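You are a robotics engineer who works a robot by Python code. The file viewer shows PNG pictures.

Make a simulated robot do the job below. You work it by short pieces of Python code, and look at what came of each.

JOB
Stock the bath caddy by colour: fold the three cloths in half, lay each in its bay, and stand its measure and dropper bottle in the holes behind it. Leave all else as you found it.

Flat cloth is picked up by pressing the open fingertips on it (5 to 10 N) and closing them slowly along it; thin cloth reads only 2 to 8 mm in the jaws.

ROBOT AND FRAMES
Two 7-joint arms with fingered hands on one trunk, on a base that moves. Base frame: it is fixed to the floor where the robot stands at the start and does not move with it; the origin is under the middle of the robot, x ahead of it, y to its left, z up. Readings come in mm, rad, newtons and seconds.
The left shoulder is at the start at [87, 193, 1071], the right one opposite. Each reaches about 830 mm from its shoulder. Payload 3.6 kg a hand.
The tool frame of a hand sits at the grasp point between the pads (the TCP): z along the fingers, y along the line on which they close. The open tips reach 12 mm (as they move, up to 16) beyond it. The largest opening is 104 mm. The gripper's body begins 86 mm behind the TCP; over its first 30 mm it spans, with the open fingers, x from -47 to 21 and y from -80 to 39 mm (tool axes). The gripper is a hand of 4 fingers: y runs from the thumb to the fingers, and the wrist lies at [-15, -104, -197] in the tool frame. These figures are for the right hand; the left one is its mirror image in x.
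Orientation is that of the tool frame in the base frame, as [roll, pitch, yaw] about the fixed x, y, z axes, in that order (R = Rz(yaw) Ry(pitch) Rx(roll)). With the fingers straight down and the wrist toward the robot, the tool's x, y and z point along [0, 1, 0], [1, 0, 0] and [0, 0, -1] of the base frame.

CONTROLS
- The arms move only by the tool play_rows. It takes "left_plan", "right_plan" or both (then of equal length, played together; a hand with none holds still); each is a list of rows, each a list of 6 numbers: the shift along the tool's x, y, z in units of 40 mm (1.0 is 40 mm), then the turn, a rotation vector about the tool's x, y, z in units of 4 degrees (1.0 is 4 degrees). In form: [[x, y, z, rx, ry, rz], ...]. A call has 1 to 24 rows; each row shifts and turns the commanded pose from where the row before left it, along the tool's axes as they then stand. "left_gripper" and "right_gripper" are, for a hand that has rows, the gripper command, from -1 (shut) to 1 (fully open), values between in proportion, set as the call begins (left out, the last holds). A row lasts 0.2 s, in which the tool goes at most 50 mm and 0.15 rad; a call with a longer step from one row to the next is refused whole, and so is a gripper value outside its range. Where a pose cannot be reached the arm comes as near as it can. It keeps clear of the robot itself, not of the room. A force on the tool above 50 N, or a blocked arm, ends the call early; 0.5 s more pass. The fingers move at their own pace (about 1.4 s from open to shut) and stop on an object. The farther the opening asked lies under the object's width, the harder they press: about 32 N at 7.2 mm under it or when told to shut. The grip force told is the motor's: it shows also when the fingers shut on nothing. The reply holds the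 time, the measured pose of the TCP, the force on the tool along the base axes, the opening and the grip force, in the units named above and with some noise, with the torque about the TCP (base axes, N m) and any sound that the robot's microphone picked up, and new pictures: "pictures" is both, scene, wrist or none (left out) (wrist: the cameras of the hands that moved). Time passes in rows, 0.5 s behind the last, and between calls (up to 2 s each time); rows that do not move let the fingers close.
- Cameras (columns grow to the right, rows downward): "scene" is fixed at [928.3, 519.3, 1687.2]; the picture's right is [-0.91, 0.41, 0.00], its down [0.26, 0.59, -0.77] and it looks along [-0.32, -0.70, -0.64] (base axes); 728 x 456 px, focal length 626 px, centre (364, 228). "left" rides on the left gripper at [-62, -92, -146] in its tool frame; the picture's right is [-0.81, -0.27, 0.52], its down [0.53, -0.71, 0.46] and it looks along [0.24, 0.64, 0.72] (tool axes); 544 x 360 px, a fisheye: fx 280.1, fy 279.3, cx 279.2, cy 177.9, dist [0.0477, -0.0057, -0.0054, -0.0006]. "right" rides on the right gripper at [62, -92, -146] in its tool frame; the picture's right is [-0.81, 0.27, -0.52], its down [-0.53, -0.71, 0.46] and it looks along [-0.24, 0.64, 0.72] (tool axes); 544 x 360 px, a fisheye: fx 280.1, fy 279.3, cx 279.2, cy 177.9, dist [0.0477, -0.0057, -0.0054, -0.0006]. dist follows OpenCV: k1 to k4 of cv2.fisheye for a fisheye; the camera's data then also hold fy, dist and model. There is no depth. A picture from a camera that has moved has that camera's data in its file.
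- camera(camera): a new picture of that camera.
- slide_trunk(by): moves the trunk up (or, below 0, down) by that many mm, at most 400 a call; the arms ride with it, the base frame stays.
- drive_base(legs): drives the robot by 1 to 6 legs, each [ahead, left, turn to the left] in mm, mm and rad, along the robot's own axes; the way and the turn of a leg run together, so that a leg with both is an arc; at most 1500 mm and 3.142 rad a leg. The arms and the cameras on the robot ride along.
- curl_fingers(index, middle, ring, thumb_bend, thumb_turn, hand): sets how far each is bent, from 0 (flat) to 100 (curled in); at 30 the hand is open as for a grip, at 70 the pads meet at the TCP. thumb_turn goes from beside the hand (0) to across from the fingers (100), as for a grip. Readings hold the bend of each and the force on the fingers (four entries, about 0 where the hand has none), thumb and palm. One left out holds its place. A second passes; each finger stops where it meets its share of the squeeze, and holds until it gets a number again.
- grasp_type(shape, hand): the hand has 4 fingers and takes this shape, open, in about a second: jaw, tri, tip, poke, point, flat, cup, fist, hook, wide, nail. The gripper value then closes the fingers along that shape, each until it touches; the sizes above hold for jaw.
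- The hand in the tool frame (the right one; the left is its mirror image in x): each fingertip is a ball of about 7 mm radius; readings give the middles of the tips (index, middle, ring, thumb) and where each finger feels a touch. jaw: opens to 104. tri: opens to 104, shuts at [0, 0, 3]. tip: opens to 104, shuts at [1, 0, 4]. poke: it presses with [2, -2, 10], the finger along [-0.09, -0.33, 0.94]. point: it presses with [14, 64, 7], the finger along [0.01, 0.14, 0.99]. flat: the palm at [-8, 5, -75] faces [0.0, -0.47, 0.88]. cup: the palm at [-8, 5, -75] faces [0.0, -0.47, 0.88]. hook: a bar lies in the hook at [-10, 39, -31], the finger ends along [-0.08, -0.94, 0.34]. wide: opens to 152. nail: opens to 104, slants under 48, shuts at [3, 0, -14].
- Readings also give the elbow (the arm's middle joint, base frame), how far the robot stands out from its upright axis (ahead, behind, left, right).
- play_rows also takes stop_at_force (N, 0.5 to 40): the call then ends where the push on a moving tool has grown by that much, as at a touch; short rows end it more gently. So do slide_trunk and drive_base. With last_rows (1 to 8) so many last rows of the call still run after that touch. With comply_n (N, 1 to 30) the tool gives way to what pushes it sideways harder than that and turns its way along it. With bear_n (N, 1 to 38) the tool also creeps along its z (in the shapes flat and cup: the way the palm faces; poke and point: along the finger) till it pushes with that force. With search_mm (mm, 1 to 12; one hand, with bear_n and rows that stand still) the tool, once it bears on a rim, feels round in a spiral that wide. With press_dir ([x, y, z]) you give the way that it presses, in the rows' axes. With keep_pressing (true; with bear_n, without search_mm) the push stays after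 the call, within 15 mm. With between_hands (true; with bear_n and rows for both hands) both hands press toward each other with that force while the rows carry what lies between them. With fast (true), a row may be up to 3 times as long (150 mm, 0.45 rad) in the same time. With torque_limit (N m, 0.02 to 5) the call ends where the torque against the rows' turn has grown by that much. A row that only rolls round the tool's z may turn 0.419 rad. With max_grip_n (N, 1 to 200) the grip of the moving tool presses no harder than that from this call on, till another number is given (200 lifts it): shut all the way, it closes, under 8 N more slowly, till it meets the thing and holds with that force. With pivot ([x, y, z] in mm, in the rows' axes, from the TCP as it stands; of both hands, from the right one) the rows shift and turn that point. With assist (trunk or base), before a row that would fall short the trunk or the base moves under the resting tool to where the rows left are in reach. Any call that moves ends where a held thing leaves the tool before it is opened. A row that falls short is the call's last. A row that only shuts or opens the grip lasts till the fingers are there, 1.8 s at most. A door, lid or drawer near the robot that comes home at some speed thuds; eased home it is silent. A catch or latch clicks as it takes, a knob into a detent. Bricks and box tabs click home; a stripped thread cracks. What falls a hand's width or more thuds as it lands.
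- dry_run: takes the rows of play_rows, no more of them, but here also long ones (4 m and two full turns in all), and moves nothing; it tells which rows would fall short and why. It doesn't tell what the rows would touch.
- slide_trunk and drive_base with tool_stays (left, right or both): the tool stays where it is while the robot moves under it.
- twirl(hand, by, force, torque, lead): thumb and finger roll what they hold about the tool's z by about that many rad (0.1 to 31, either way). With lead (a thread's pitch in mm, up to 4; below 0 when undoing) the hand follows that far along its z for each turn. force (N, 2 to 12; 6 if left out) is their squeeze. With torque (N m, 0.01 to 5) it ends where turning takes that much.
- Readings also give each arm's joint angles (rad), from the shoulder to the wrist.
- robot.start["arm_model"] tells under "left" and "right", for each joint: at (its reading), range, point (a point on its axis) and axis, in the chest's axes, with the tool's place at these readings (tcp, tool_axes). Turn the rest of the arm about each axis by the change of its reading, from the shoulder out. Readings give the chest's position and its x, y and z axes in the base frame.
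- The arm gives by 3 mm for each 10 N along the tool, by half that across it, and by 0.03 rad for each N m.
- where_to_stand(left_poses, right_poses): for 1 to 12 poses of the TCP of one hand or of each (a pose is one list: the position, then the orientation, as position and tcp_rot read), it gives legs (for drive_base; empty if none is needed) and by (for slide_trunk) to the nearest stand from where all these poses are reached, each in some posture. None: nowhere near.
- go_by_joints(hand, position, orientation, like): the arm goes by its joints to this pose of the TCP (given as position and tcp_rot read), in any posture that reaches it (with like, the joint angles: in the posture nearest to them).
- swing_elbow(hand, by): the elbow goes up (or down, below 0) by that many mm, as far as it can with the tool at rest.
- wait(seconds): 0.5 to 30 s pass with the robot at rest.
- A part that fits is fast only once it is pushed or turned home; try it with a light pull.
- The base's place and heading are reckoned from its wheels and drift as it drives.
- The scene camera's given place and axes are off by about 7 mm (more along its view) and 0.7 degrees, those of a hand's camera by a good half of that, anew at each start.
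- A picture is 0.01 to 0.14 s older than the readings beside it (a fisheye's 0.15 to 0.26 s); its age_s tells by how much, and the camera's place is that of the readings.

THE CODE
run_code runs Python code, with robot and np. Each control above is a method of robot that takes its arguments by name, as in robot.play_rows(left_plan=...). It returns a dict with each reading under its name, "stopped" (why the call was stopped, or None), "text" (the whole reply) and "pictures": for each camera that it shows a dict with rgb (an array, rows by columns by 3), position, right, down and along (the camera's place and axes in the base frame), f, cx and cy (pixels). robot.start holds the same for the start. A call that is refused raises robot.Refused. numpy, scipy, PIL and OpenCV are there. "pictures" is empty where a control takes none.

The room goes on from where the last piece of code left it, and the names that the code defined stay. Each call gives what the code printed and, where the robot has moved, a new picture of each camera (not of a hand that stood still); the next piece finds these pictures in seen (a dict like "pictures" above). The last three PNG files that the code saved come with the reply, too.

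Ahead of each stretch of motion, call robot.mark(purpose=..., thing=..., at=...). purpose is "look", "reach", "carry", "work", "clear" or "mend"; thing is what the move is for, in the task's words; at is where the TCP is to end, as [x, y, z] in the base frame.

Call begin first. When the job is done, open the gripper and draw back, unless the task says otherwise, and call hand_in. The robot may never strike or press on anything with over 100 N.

Request:
begin()

```text
The code runs in /workdir/runs/start0.
clock: 0.0
left_position: [483.2, -39.3, 1101.7]
left_tcp_rot: [-3.139, 0.001, 1.57]
left_force: [0.1, -0.3, -0.1]
left_torque: [0.0, 0.01, 0.02]
left_grip_width: 103.8
left_grip_force: 0.1
left_shape: jaw
left_bend: [30.0, 30.0, 30.0, 30.0, 97.0]
left_finger forces: [0.1, 0.1, 0.0, 0.1, 0.1, 0.0]
left_fingertips: [[-6.5, 58.3, 3.6], [10.6, 60.1, 3.9], [27.7, 59.8, -0.4], [0.3, -59.0, 2.0]]
left_joint angles: [2.578, 0.269, -1.274, 1.754, 1.382, -1.836, 1.426]
left_elbow: [366.5, 249.4, 1204.4]
right_position: [349.4, -337.6, 1105.5]
right_tcp_rot: [-3.141, -0.001, 1.57]
right_force: [-0.2, 0.3, -0.4]
right_torque: [0.02, 0.01, 0.0]
right_grip_width: 103.8
right_grip_force: 0.0
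right_shape: jaw
right_bend: [30.0, 30.0, 30.0, 30.0, 97.0]
right_finger forces: [0.0, 0.0, 0.0, 0.1, 0.0, 0.0]
right_fingertips: [[6.2, 58.0, 2.9], [-11.4, 59.0, 4.7], [-28.2, 59.5, 0.1], [-0.1, -59.5, 2.3]]
right_joint angles: [1.442, 1.808, -0.005, 2.208, -1.265, 1.587, -2.525]
right_elbow: [50.2, -496.7, 1141.1]
trunk travel left (down, up): [-300.0, 236.0]
robot x, y, heading: [-2.9, -1.1, -0.001]
stands out: [559.0, 284.0, 310.0, 570.0]
chest position: [71.3, 1.0, 1080.7]
chest axes: [[0.8266, 0.0, -0.5628], [0.0, 1.0, 0.0], [0.5628, 0.0, 0.8266]]
at 0 s; pictures: scene, right, left
```

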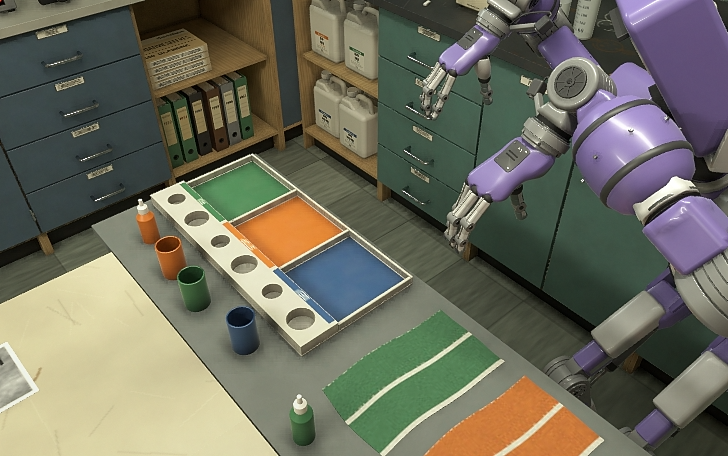

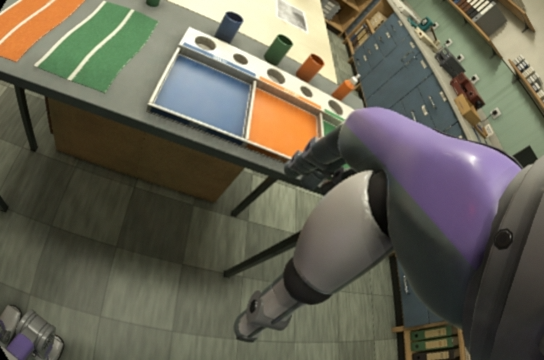

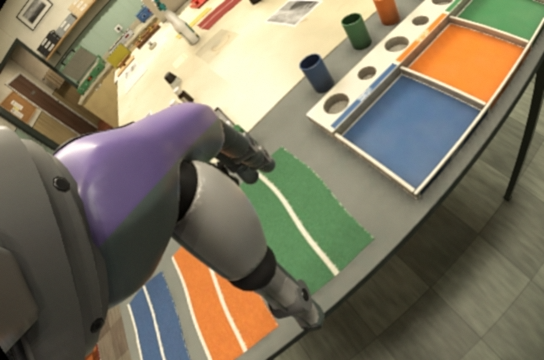

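```python
import numpy as np, cv2, json
from PIL import Image
st = robot.start
print(st.keys())
for k,v in st['pictures'].items():
    print(k, {a:(b if a!='rgb' else b.shape) for a,b in v.items()})
print(st['arm_model'])
def up(img, s, name, box=None):
    im = img if box is None else img[box[1]:box[3], box[0]:box[2]]
    im = cv2.resize(im, None, fx=s, fy=s, interpolation=cv2.INTER_CUBIC)
    Image.fromarray(im).save(name)
P0 = st['pictures']
up(P0['scene']['rgb'],2.5,'s.png'); up(P0['left']['rgb'],3,'l.png'); up(P0['right']['rgb'],3,'r.png')
```

```text
dict_keys(['stopped', 'text', 'clock', 'left_position', 'left_tcp_rot', 'left_force', 'left_torque', 'left_grip_width', 'left_grip_force', 'left_shape', 'left_bend', 'left_finger forces', 'left_fingertips', 'left_joint angles', 'left_elbow', 'right_position', 'right_tcp_rot', 'right_force', 'right_torque', 'right_grip_width', 'right_grip_force', 'right_shape', 'right_bend', 'right_finger forces', 'right_fingertips', 'right_joint angles', 'right_elbow', 'trunk travel left (down, up)', 'robot x, y, heading', 'stands out', 'chest position', 'chest axes', 'pictures', 'arm_model'])
scene {'position': array([ 928.3,  519.3, 1687.2]), 'right': array([-0.9112,  0.4119,  0.    ]), 'down': array([ 0.2649,  0.5859, -0.7659]), 'along': array([-0.3155, -0.6979, -0.643 ]), 'f': 626.4, 'cx': 364.0, 'cy': 228.0, 'age_s': 0.098, 'rgb': (456, 728, 3)}
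right {'position': array([ 256.1, -275. , 1251.4]), 'right': array([ 0.2728, -0.811 ,  0.5175]), 'down': array([-0.713 , -0.5316, -0.4573]), 'along': array([ 0.646 , -0.2443, -0.7232]), 'f': 280.1, 'cx': 279.2, 'cy': 177.9, 'fy': 279.3, 'dist': array([ 0.0477, -0.0057, -0.0054, -0.0006]), 'model': 'fisheye', 'age_s': 0.215, 'rgb': (360, 544, 3)}
left {'position': array([ 391. , -101.3, 1248.6]), 'right': array([-0.2749, -0.8112, -0.516 ]), 'down': array([-0.7145,  0.5315, -0.4549]), 'along': array([ 0.6433,  0.2436, -0.7258]), 'f': 280.1, 'cx': 279.2, 'cy': 177.9, 'fy': 279.3, 'dist': array([ 0.0477, -0.0057, -0.0054, -0.0006]), 'model': 'fisheye', 'age_s': 0.183, 'rgb': (360, 544, 3)}
{'left': {'at': [2.57768, 0.26878, -1.27374, 1.75353, 1.383, -1.83661, 1.42593], 'range': [[-1.15192, 2.96706], [-0.40143, 2.56563], [-2.56563, 2.56563], [0.03491, 2.51327], [-2.86234, 2.86234], [-2.00713, 2.00713], [-3.00197, 3.00197]], 'point': [[20.0, 124.6, 0.0], [20.0, 192.6, 0.0], [68.2, 217.5, 76.3], [177.5, 248.6, 265.1], [172.9, 163.3, 310.4], [133.1, -23.7, 352.8], [185.2, -23.7, 335.1]], 'axis': [[0.0, -1.0, 0.0], [-0.8452, 0.0, 0.5344], [-0.5153, -0.2655, -0.8149], [0.8497, -0.2822, -0.4454], [0.2034, 0.9548, -0.2168], [-0.3192, -0.1447, -0.9366], [-0.9465, -0.0003, 0.3227]], 'slides': [False, False, False, False, False, False, False], 'tcp': [330.3, -38.6, 248.3], 'tool_axes': [[-0.0003, 1.0, -0.0001], [0.8273, 0.0003, 0.5617], [0.5617, 0.0001, -0.8273]]}, 'right': {'at': [1.44164, 1.80886, -0.00524, 2.20767, -1.26589, 1.58703, -2.52602], 'range': [[-1.15192, 2.96706], [-0.40143, 2.56563], [-2.56563, 2.56563], [0.03491, 2.51327], [-2.86234, 2.86234], [-2.00713, 2.00713], [-3.00197, 3.00197]], 'point': [[20.0, -124.6, 0.0], [20.0, -192.6, 0.0], [-1.9, -283.6, 2.8], [-49.1, -495.8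, 38.4], [-29.5, -465.5, 128.0], [18.8, -352.5, 280.5], [70.9, -352.5, 262.9]], 'axis': [[0.0, -1.0, 0.0], [-0.1288, 0.0, -0.9917], [-0.2339, -0.9718, 0.0304], [-0.963, 0.2359, 0.1304], [0.2467, 0.5769, 0.7787], [-0.1856, 0.8168, -0.5463], [0.947, 0.0003, -0.3212]], 'slides': [False, False, False, False, False, False, False], 'tcp': [216.2, -337.4, 176.3], 'tool_axes': [[-0.0002, 1.0, 0.0006], [0.8264, -0.0002, 0.563], [0.563, 0.0006, -0.8264]]}}
at 0 s; pictures: s.png, l.png, r.png
```

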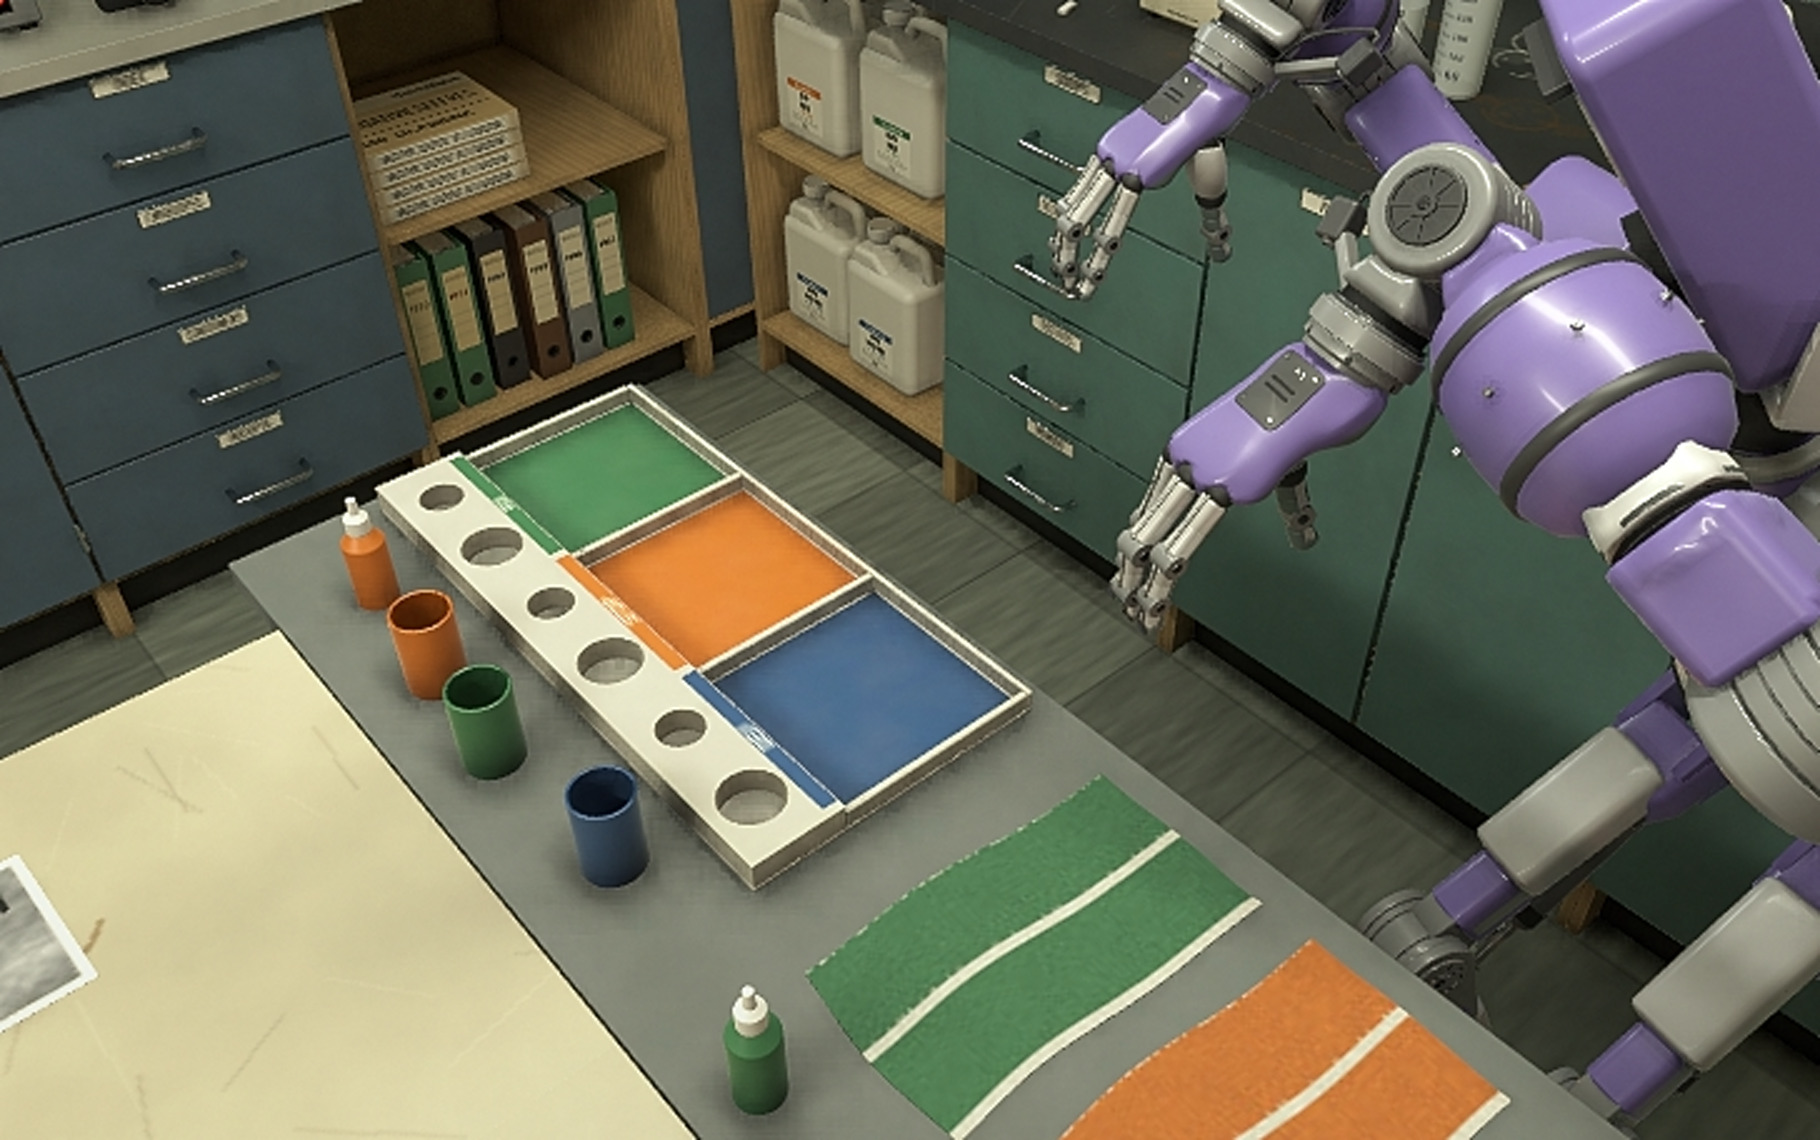

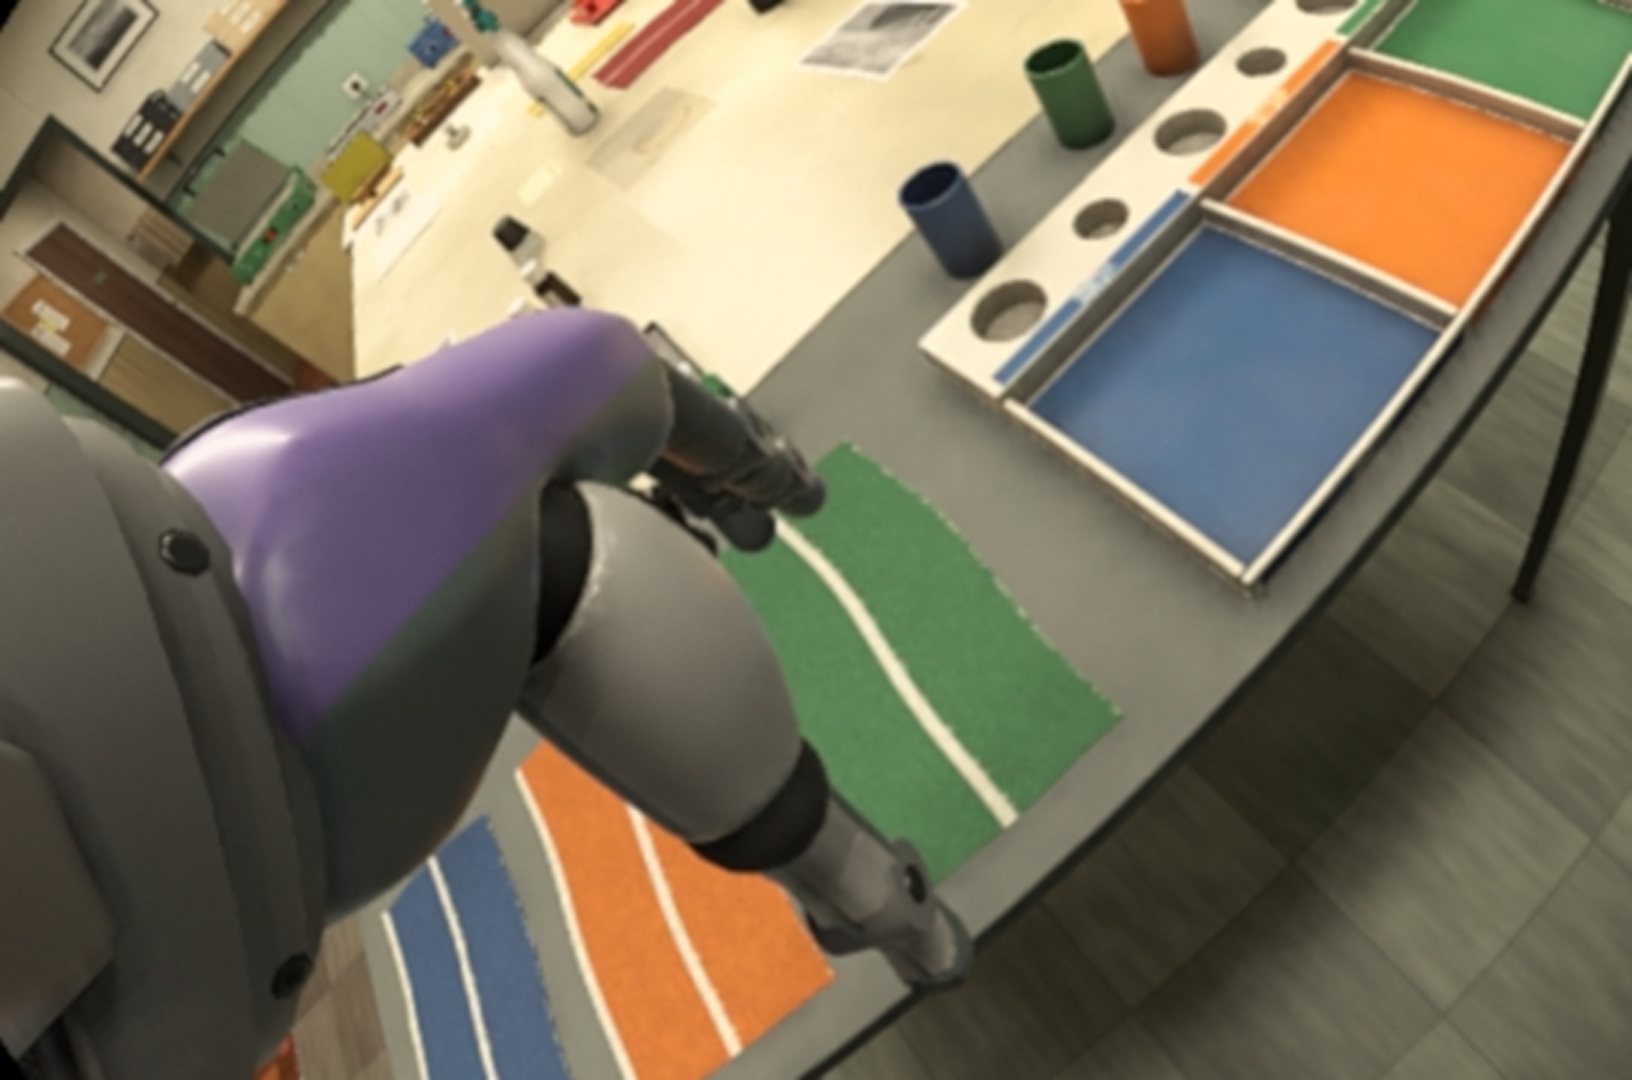

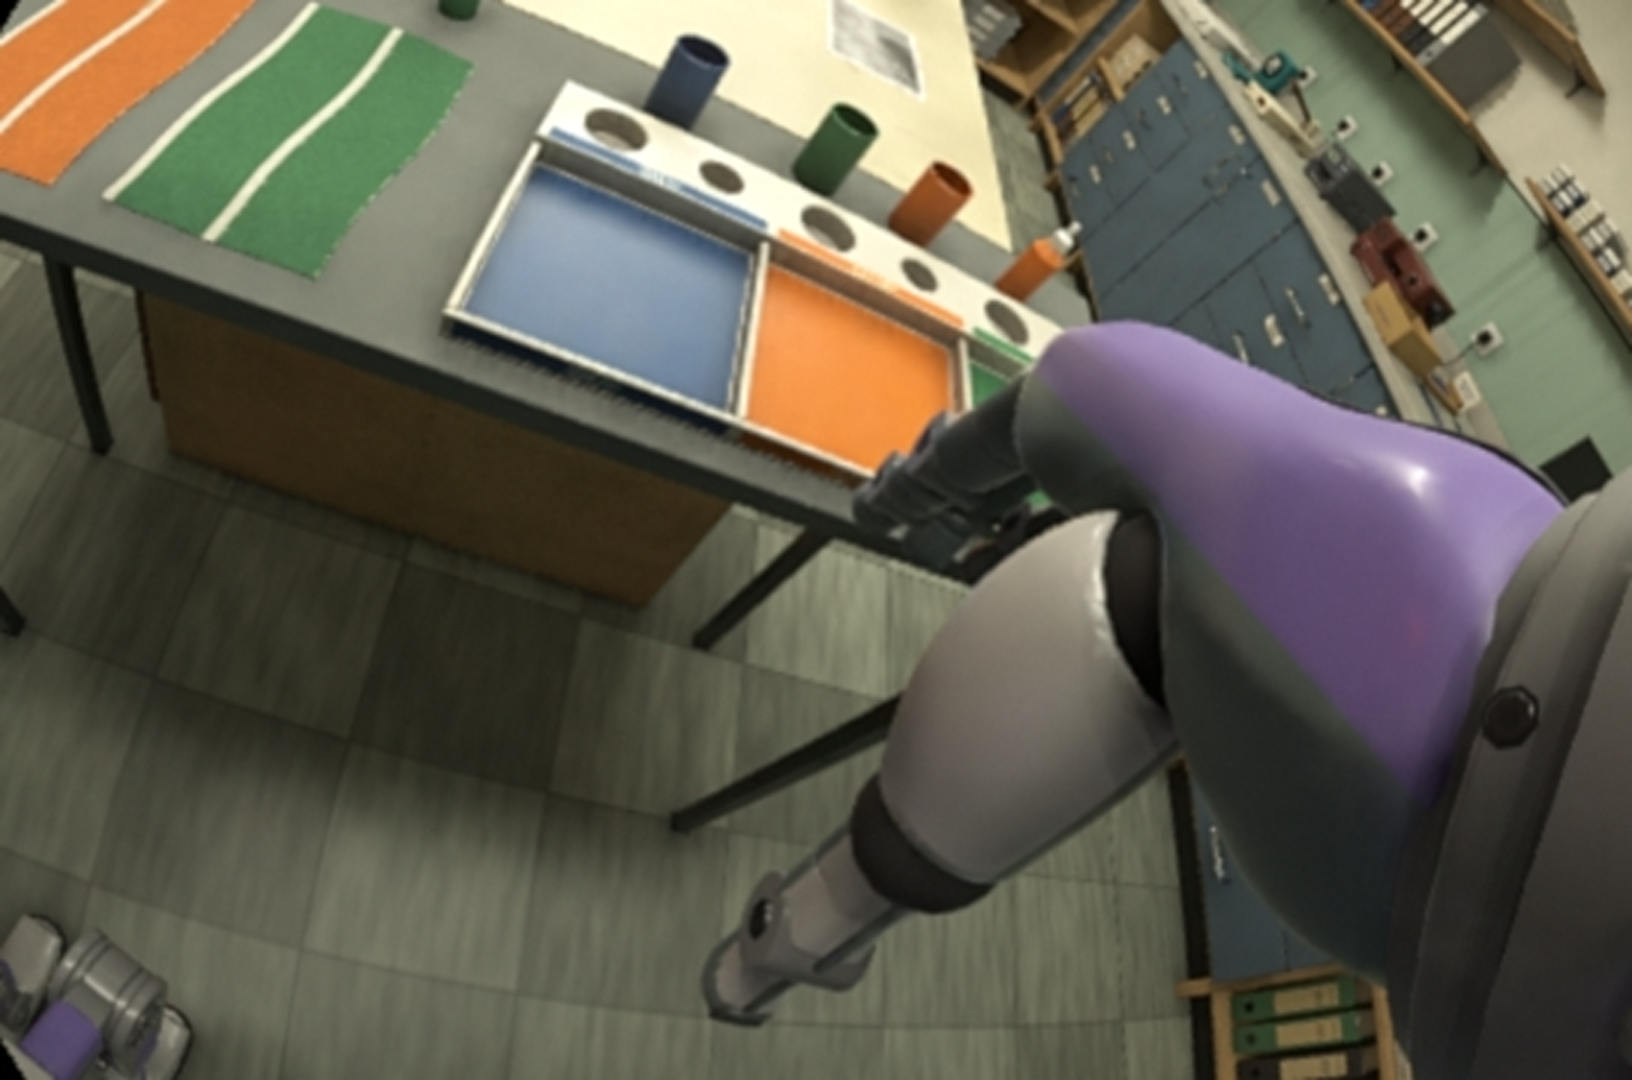

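```python
def ray(c, u, v):
    if c.get('model')=='fisheye':
        x=(u-c['cx'])/c['f']; y=(v-c['cy'])/c['fy']
        td=np.hypot(x,y); k=c['dist']; t=td
        for _ in range(20):
            f=t*(1+k[0]*t**2+k[1]*t**4+k[2]*t**6+k[3]*t**8)-td
            df=1+3*k[0]*t**2+5*k[1]*t**4+7*k[2]*t**6+9*k[3]*t**8
            t-=f/df
        d=np.array([x/td*np.sin(t),y/td*np.sin(t),np.cos(t)]) if td>1e-9 else np.array([0,0,1.])
    else:
        d=np.array([(u-c['cx'])/c['f'],(v-c['cy'])/c['f'],1.])
    w=d[0]*np.array(c['right'])+d[1]*np.array(c['down'])+d[2]*np.array(c['along'])
    return np.array(c['position'],float), w/np.linalg.norm(w)
def proj(c,p):
    q=np.array(p,float)-c['position']
    x,y,z=q@c['right'],q@c['down'],q@c['along']
    if c.get('model')=='fisheye':
        r=np.hypot(x,y); t=np.arctan2(r,z); k=c['dist']
        td=t*(1+k[0]*t**2+k[1]*t**4+k[2]*t**6+k[3]*t**8)
        return np.array([c['cx']+c['f']*td*x/r, c['cy']+c['fy']*td*y/r])
    return np.array([c['cx']+c['f']*x/z, c['cy']+c['f']*y/z])
def onz(c,u,v,z):
    o,d=ray(c,u,v); return o+d*(z-o[2])/d[2]
def tri(rs):
    A=np.zeros((3,3)); b=np.zeros(3)
    for o,d in rs:
        M=np.eye(3)-np.outer(d,d); A+=M; b+=M@o
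    p=np.linalg.solve(A,b)
    return p,[round(float(np.linalg.norm(np.cross(p-o,d))),1) for o,d in rs]
np.set_printoptions(precision=1,suppress=True,linewidth=150)
obs0={
'caddy NL top':dict(scene=(1031,690),left=(1248,583),right=(447,315)),
'plate FL top':dict(scene=(752,868),left=(920,343),right=(569,81)),
'B big':dict(scene=(751,797),left=(1009,311),right=(616,129)),
'B small':dict(scene=(680,728),left=(1101,219),right=(722,177)),
'O big':dict(scene=(610,661),left=(1190,132),right=(828,229)),
'O small':dict(scene=(551,603),left=(1261,62),right=(919,274)),
'G big':dict(scene=(491,546),right=(1007,320)),
'gc NR':dict(scene=(1100,775),left=(1123,714),right=(317,278)),
'gc FR':dict(scene=(806,973),left=(847,441),right=(474,65)),
'gc NL':dict(scene=(1261,905),right=(104,196)),
'gc Nmid':dict(scene=(1177,833),left=(1012,822),right=(209,238)),
'gc Fmid':dict(scene=(868,1059),right=(398,30)),
'oc NR':dict(scene=(1312,939),left=(835,974),right=(52,184)),
'Bcup top':dict(scene=(601,790),left=(930,184),right=(702,53)),
'Gcup top':dict(scene=(478,686),left=(1054,58),right=(855,120)),
'Ocup top':dict(scene=(421,610),right=(952,180)),
'Obot tip':dict(scene=(351,499),right=(1078,227)),
'div1 N':dict(scene=(871,574),left=(1462,322),right=(738,420)),
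'div1 F':dict(scene=(697,672),left=(1205,203),right=(765,245)),
}
S={'scene':2.5,'left':3,'right':3}
for k,o in obs0.items():
    rs=[ray(P0[c],u/S[c],v/S[c]) for c,(u,v) in o.items()]
    print(k,*tri(rs))
```

```text
caddy NL top [ 531.8 -151.6  924.8] [3.0, 4.1, 3.6]
plate FL top [761.6 -83.3 928.7] [1.0, 1.1, 1.5]
B big [ 742.2 -135.8  929.3] [2.5, 1.5, 2.0]
B small [ 765.  -212.4  929.3] [3.0, 2.2, 2.1]
O big [ 789.6 -294.9  928.6] [3.7, 2.5, 2.3]
O small [ 812.2 -371.   929.5] [4.1, 2.9, 2.0]
G big [ 837.1 -454.8  930.9] [3.0, 3.0]
gc NR [518.2 -78.2 907.3] [1.5, 2.9, 2.7]
gc FR [753.3 -13.6 904.6] [2.2, 1.1, 2.4]
gc NL [480.6  54.  906.1] [0.7, 0.7]
gc Nmid [499.1 -14.8 907.8] [1.3, 2.8, 2.4]
gc Fmid [742.4  52.1 902.4] [0.8, 0.8]
oc NR [469.5  88.6 906.7] [2.5, 3.5, 2.6]
Bcup top [ 833.2 -143.6  968.2] [3.5, 1.9, 3.5]
Gcup top [ 882.  -263.4  968.9] [4.0, 2.4, 1.9]
Ocup top [ 901.4 -356.   968.8] [3.0, 3.0]
Obot tip [ 925.4 -465.2  996.8] [2.7, 2.7]
div1 N [ 582.2 -309.7  923. ] [5.9, 4.1, 2.2]
div1 F [ 735.9 -265.1  922.8] [3.7, 2.6, 2.6]
at 0 s; pictures: none, as the robot has not moved
```

```python
def projN(c,Pn):
    q=Pn-np.array(c['position'])
    x,y,z=q@np.array(c['right']),q@np.array(c['down']),q@np.array(c['along'])
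    if c.get('model')=='fisheye':
        r=np.hypot(x,y)+1e-9; t=np.arctan2(r,z); k=c['dist']
        td=t*(1+k[0]*t**2+k[1]*t**4+k[2]*t**6+k[3]*t**8)
        U=c['cx']+c['f']*td*x/r; V=c['cy']+c['fy']*td*y/r
        U[t>1.35]=-100
        return U,V
    U=c['cx']+c['f']*x/z; U[z<=0]=-100
    return U, c['cy']+c['f']*y/z
TH=np.radians(16.6)
EU=np.array([np.cos(TH),np.sin(TH),0]); EV=np.array([-np.sin(TH),np.cos(TH),0]); EZ=np.array([0,0,1.])
def T2B(u,v,z): return u*EU+v*EV+z*EZ
def B2T(p): return np.array([p@EU,p@EV,p[2]])
def ortho(c,z,u0,u1,v0,v1,s=1.5,grid=50,name=None):
    # image: up = +u, left = +v
    us=u1-(np.arange(int((u1-u0)*s))+.5)/s; vs=v1-(np.arange(int((v1-v0)*s))+.5)/s
    Vv,Uu=np.meshgrid(vs,us)
    Pn=Uu[...,None]*EU+Vv[...,None]*EV+z*EZ
    U,V=projN(c,Pn)
    im=cv2.remap(c['rgb'],(U-.5).astype(np.float32),(V-.5).astype(np.float32),cv2.INTER_CUBIC)
    im=np.ascontiguousarray(im)
    if grid:
        ov=im.copy()
        for u in range(int(np.ceil(u0/grid))*grid,int(u1),grid):
            y=int((u1-u)*s); cv2.line(ov,(0,y),(im.shape[1],y),(255,255,0),1); cv2.putText(im,str(u),(2,y-2),0,0.45,(255,0,255),1);cv2.putText(ov,str(u),(2,y-2),0,0.45,(255,0,255),1)
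        for v in range(int(np.ceil(v0/grid))*grid,int(v1),grid):
            x=int((v1-v)*s); cv2.line(ov,(x,0),(x,im.shape[0]),(255,255,0),1); cv2.putText(im,str(v),(x+2,12),0,0.45,(255,0,255),1);cv2.putText(ov,str(v),(x+2,12),0,0.45,(255,0,255),1)
        im=cv2.addWeighted(im,.7,ov,.3,0)
    if name: Image.fromarray(im).save(name)
    return im
for c in P0: ortho(P0[c],904,380,950,-850,450,s=1.3,name=c+'_o.png')
for k,o in obs0.items():
    rs=[ray(P0[c],u/S[c],v/S[c]) for c,(u,v) in o.items()]
    print(k,B2T(tri(rs)[0]))
```

```text
caddy NL top [ 466.4 -297.2  924.8]
plate FL top [ 706.1 -297.4  928.7]
B big [ 672.5 -342.2  929.3]
B small [ 672.4 -422.2  929.3]
O big [ 672.5 -508.2  928.6]
O small [ 672.3 -587.5  929.5]
G big [ 672.3 -675.   930.9]
gc NR [ 474.3 -223.   907.3]
gc FR [ 718.  -228.2  904.6]
gc NL [476.  -85.5 906.1]
gc Nmid [ 474.1 -156.8  907.8]
gc Fmid [ 726.4 -162.2  902.4]
oc NR [475.2 -49.2 906.7]
Bcup top [ 757.4 -375.7  968.2]
Gcup top [ 770.  -504.4  968.9]
Ocup top [ 762.1 -598.7  968.8]
Obot tip [ 753.9 -710.2  996.8]
div1 N [ 469.4 -463.1  923. ]
div1 F [ 629.5 -464.3  922.8]
at 0 s; pictures: scene_o.png, right_o.png, left_o.png
```

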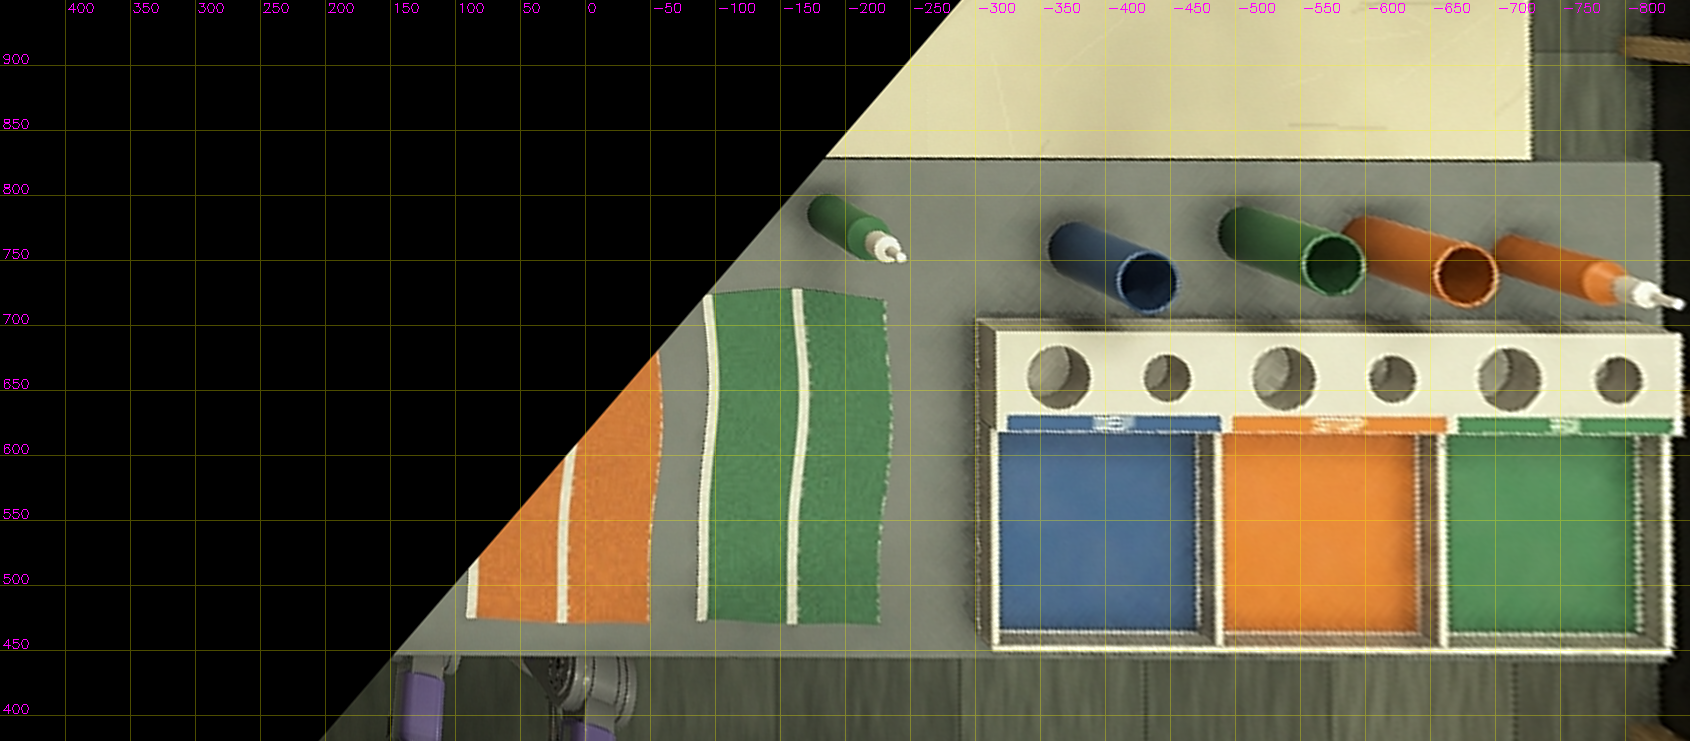

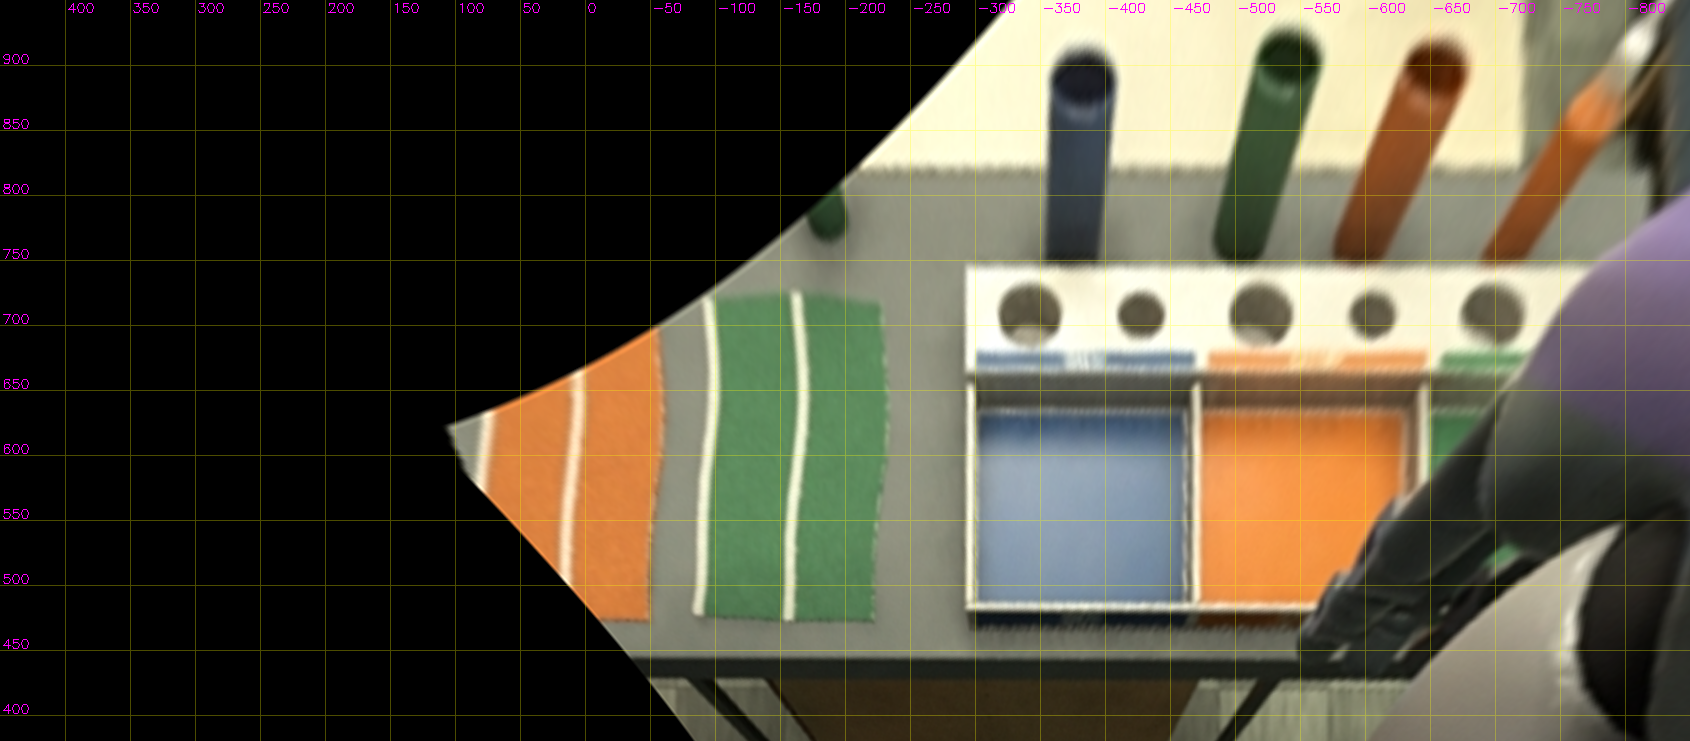

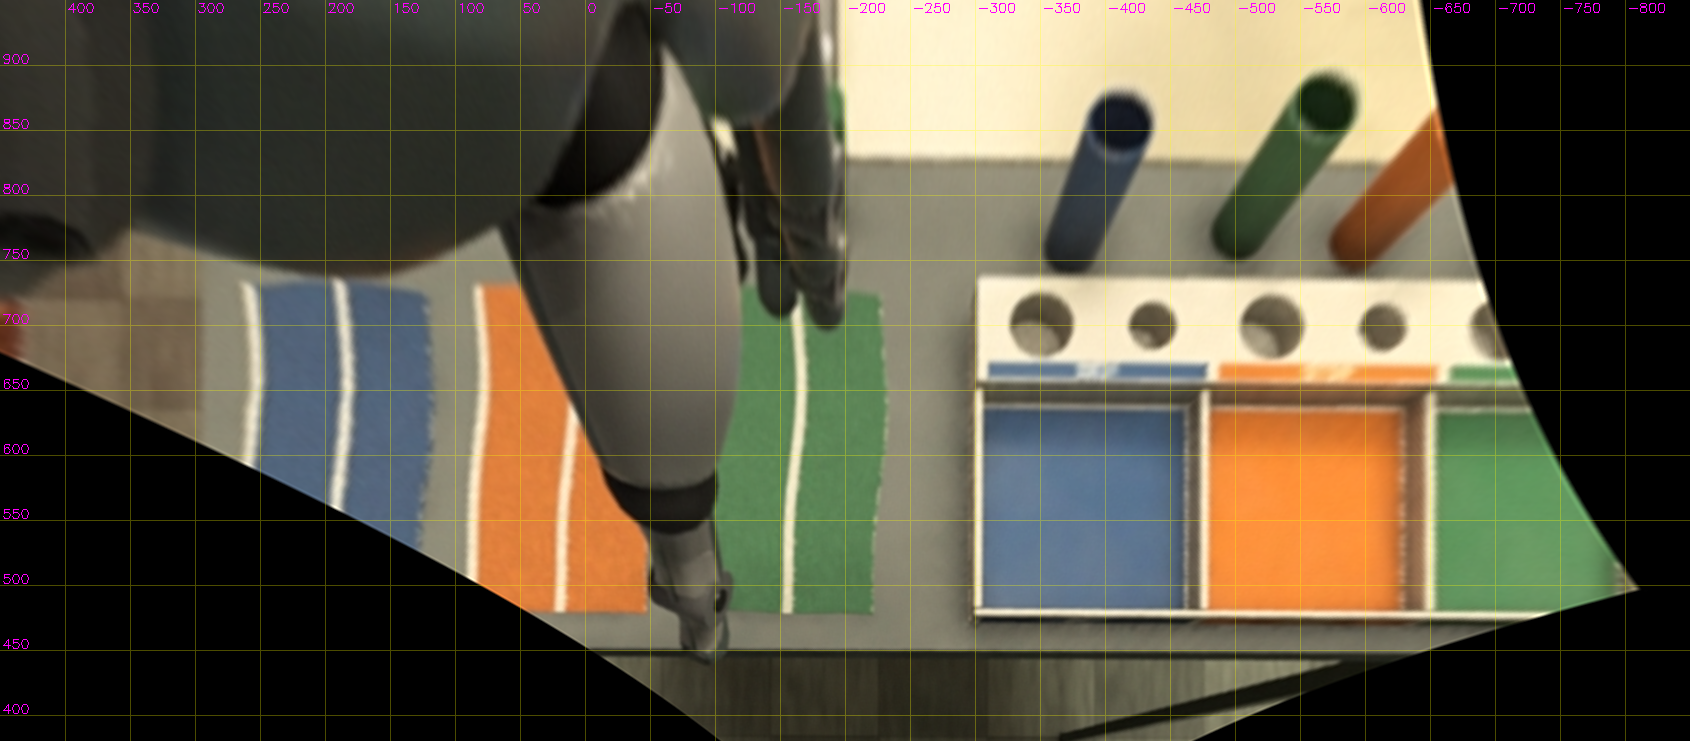

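```python
from scipy.spatial.transform import Rotation as Rot, Slerp
from scipy.interpolate import PchipInterpolator, CubicSpline
import pickle
def rpy2R(r): return Rot.from_euler('xyz',r).as_matrix()
def R2rpy(R): return Rot.from_matrix(R).as_euler('xyz')
def ori(tilt=0,yaw=0,roll=0):
    """table-aligned fingers-down; tilt>0: fingers point away from wrist side (deg); yaw about vertical (deg, left +)"""
    R0=np.array([EV,EU,-EZ]).T
    R=R0@Rot.from_rotvec([-np.radians(tilt),0,0]).as_matrix()@Rot.from_rotvec([0,np.radians(roll),0]).as_matrix()
    return Rot.from_rotvec([0,0,np.radians(yaw)]).as_matrix()@R
print(ori(20)[:,2]@EU)
LAST=dict(st); VIEWS=[]
def keep(r,tag=''):
    for k,v in r.items():
        if k not in('pictures',): LAST[k]=v
    for c,p in r.get('pictures',{}).items():
        q=dict(p); q['cam']=c; q['tag']=tag; q['clock']=LAST['clock']
        if c!='scene':
            q['tcp']=np.array(LAST[c+'_position']); q['R']=rpy2R(LAST[c+'_tcp_rot']); q['tips']=np.array(LAST[c+'_fingertips'])
        q['base']=list(LAST['robot x, y, heading'])
        VIEWS.append(q)
    return r
keep(st,'start')
def pose(h): return np.array(LAST[h+'_position'],float), rpy2R(LAST[h+'_tcp_rot'])
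def rows_from(ps,Rs):
    rows=[]
    for i in range(1,len(ps)):
        t=Rs[i-1].T@(ps[i]-ps[i-1])/40
        r=np.degrees(Rot.from_matrix(Rs[i-1].T@Rs[i]).as_rotvec())/4
        rows.append([float(x) for x in np.r_[t,r]])
    return rows
def path(p0,R0,wps,step=35,rstep=0.11,n=None,ease=True):
    """smooth path through waypoints [(p,R),...]"""
    P=np.array([p0]+[w[0] for w in wps],float); Rs=[R0]+[w[1] for w in wps]
    d=[max(np.linalg.norm(P[i+1]-P[i])/step, Rot.from_matrix(Rs[i].T@Rs[i+1]).magnitude()/rstep,1e-3) for i in range(len(P)-1)]
    s=np.r_[0,np.cumsum(d)]
    PT=np.array([B2T(p) for p in P])
    f=PchipInterpolator(s,PT,axis=0); sl=Slerp(s,Rot.from_matrix(np.array(Rs)))
    N=n or max(1,int(np.ceil(s[-1]))+(2 if ease else 0))
    while True:
        w=np.ones(N)
        if ease and N>=4: w[0]=w[-1]=.35; w[1]=w[-2]=.75
        t=np.clip(np.r_[0,np.cumsum(w)]/w.sum()*s[-1],0,s[-1])
        ps=[T2B(*x) for x in f(t)]; RR=list(sl(t).as_matrix())
        rows=rows_from(ps,RR); a=np.array(rows)
        if np.linalg.norm(a[:,:3],axis=1).max()*40<49 and np.radians(np.linalg.norm(a[:,3:],axis=1).max()*4)<0.147: return rows
        N+=1
def gv(w): return float(np.clip(w/104*2-1,-1,1))
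def show(r=None,hs=('left','right')):
    if r is not None and r.get('stopped'): print('STOPPED:',r['stopped'])
    for h in hs:
        p,R=pose(h); z=R[:,2]; y=R[:,1]
        print(h,'T',B2T(p),'z',np.round(B2T(z)*100),'y',np.round(B2T(y)*100),'F',B2T(np.array(LAST[h+'_force'])),'w',LAST[h+'_grip_width'],'gf',LAST[h+'_grip_force'],'ff',LAST[h+'_finger forces'])
def play(h,rows,grip=None,tag='',pictures='none',**kw):
    r=None
    for i in range(0,len(rows),24):
        a={h+'_plan':rows[i:i+24]}
        if grip is not None and i==0: a[h+'_gripper']=grip
        if pictures!='none' and i+24>=len(rows): a['pictures']=pictures
        r=keep(robot.play_rows(**a,**kw),tag)
        if r['stopped']: break
    return r
def move(h,wps,grip=None,tag='',pictures='none',step=35,rstep=0.11,n=None,ease=True,start=None,**kw):
    p,R=start or pose(h)
    return play(h,path(p,R,wps,step,rstep,n,ease),grip,tag,pictures,**kw)
def dry(h,wps):
    p,R=pose(h)
    rows=rows_from([p]+[w[0] for w in wps],[R]+[w[1] for w in wps])
    return robot.dry_run(**{h+'_plan':rows})['text']
def snap(c,tag=''):
    r=robot.camera(camera=c); keep(r,tag); return VIEWS[-1]
print(dry('left',[(T2B(690,-160,960),ori()),(T2B(690,-160,915),ori()),(T2B(600,-158,1010),ori(10)),(T2B(500,-155,925),ori(25)),(T2B(500,-155,980),ori(10)),
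  (T2B(695,15,915),ori()),(T2B(500,18,925),ori(25)),(T2B(700,190,915),ori()),(T2B(500,195,925),ori(25))]))
# close-up of the green cloth
up(P0['scene']['rgb'],6,'a.png',(280,290,520,456))
```

```text
0.34202014332566866
left hand would fall short: row 7, 9 (row 7: joint 4 at its end (1 is at the shoulder); short by 18.0 mm and 0.035 rad; the last pose is in reach with the trunk moved by 150.0 mm; with assist the robot looks for a place from which the rows are in reach)
left fingertips at the last pose, as now bent (base frame): [[476.0, 340.0, 947.0], [473.0, 357.0, 946.0], [467.0, 373.0, 950.0], [373.0, 315.0, 898.0]]
at 0 s; pictures: scene, a.png
```

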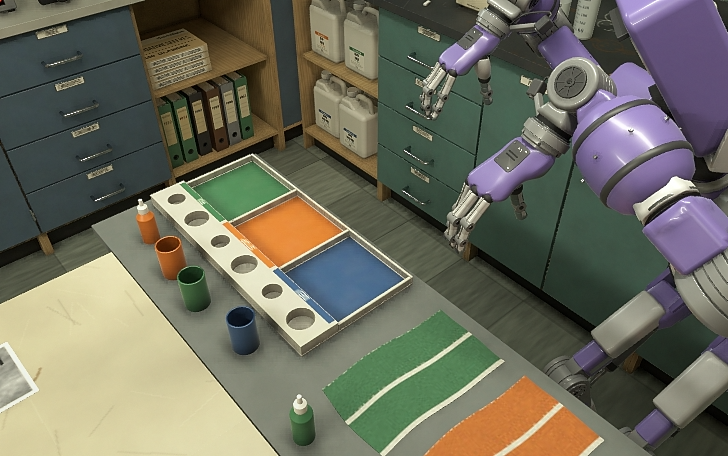

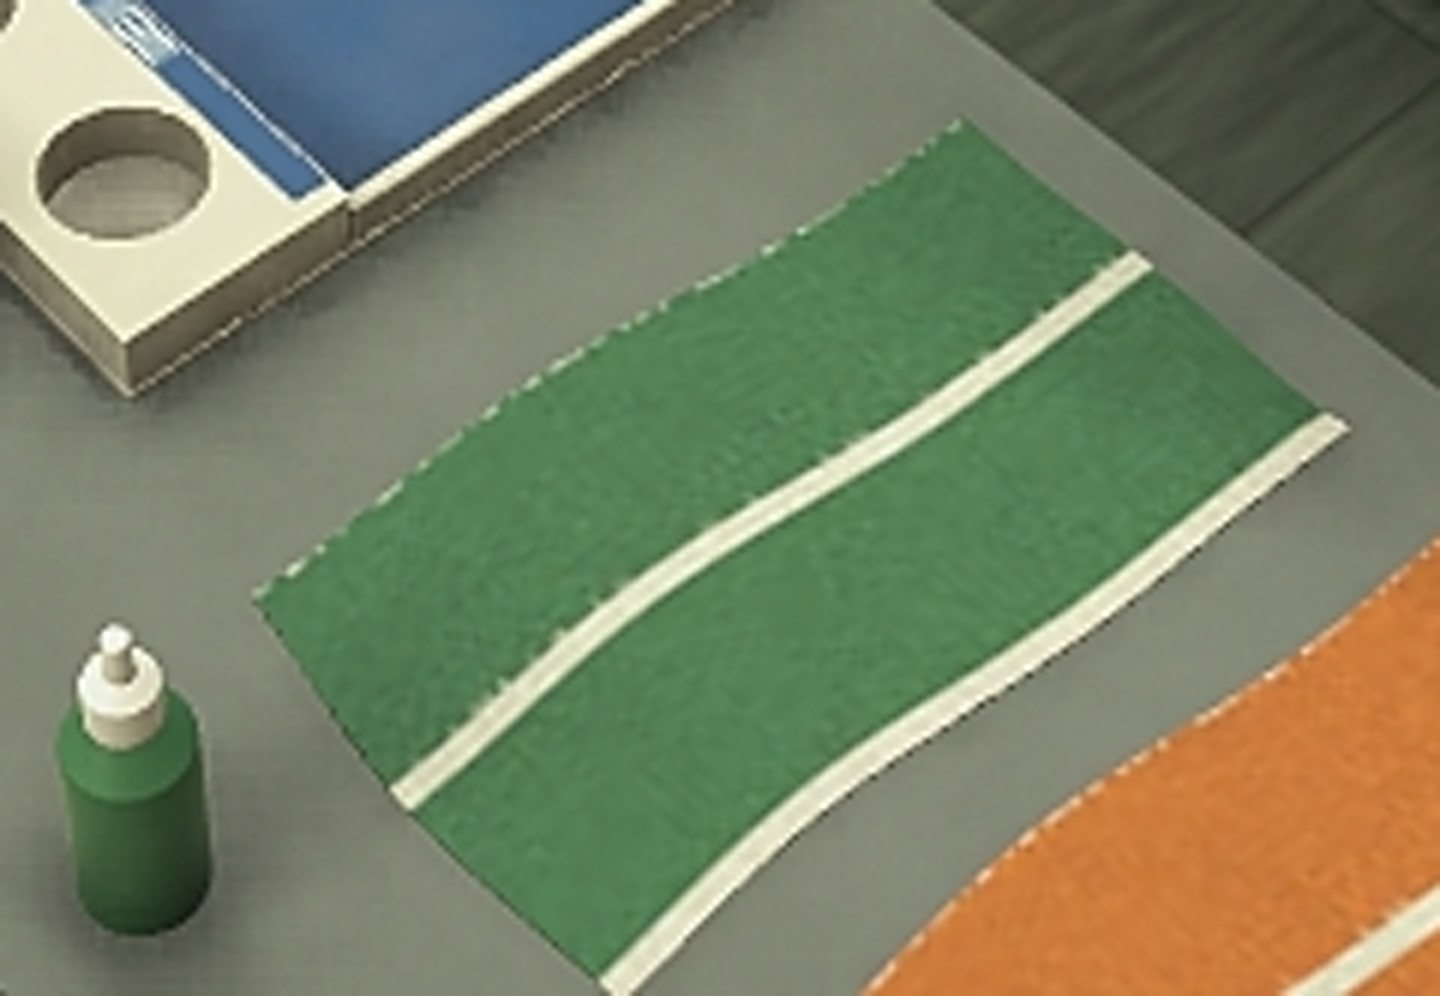

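```python
robot.mark(purpose="reach",thing="green cloth",at=T2B(692,-160,916).tolist())
r=move('left',[(T2B(640,-162,1030),ori(0,-3)),(T2B(690,-160,955),ori())],grip=gv(42),pictures='both',tag='g hover')
show(r,['left']); print(LAST['left_fingertips'], LAST['chest position'])
L=snap('left','g hover'); Sx=snap('scene','g hover')
up(L['rgb'],3,'l.png'); up(Sx['rgb'],4,'s.png',(230,200,620,456))
ortho(L,904,420,900,-400,320,s=2,name='o.png');
```

```text
left T [ 689.3 -158.5  955.9] z [  -0.    0. -100.] y [100.  -0.  -0.] F [ 0.6 -0.1 -0.4] w 42.0 gf 0.0 ff [0.1, 0.0, 0.1, 0.0, 0.0, 0.0]
[[-6.1, 27.6, 4.3], [11.0, 28.4, 3.0], [26.9, 28.9, 0.1], [-0.1, -28.7, 2.1]] [71.3, 1.0, 1080.4]
at 3 s; pictures: scene, left, l.png, s.png, o.png
```

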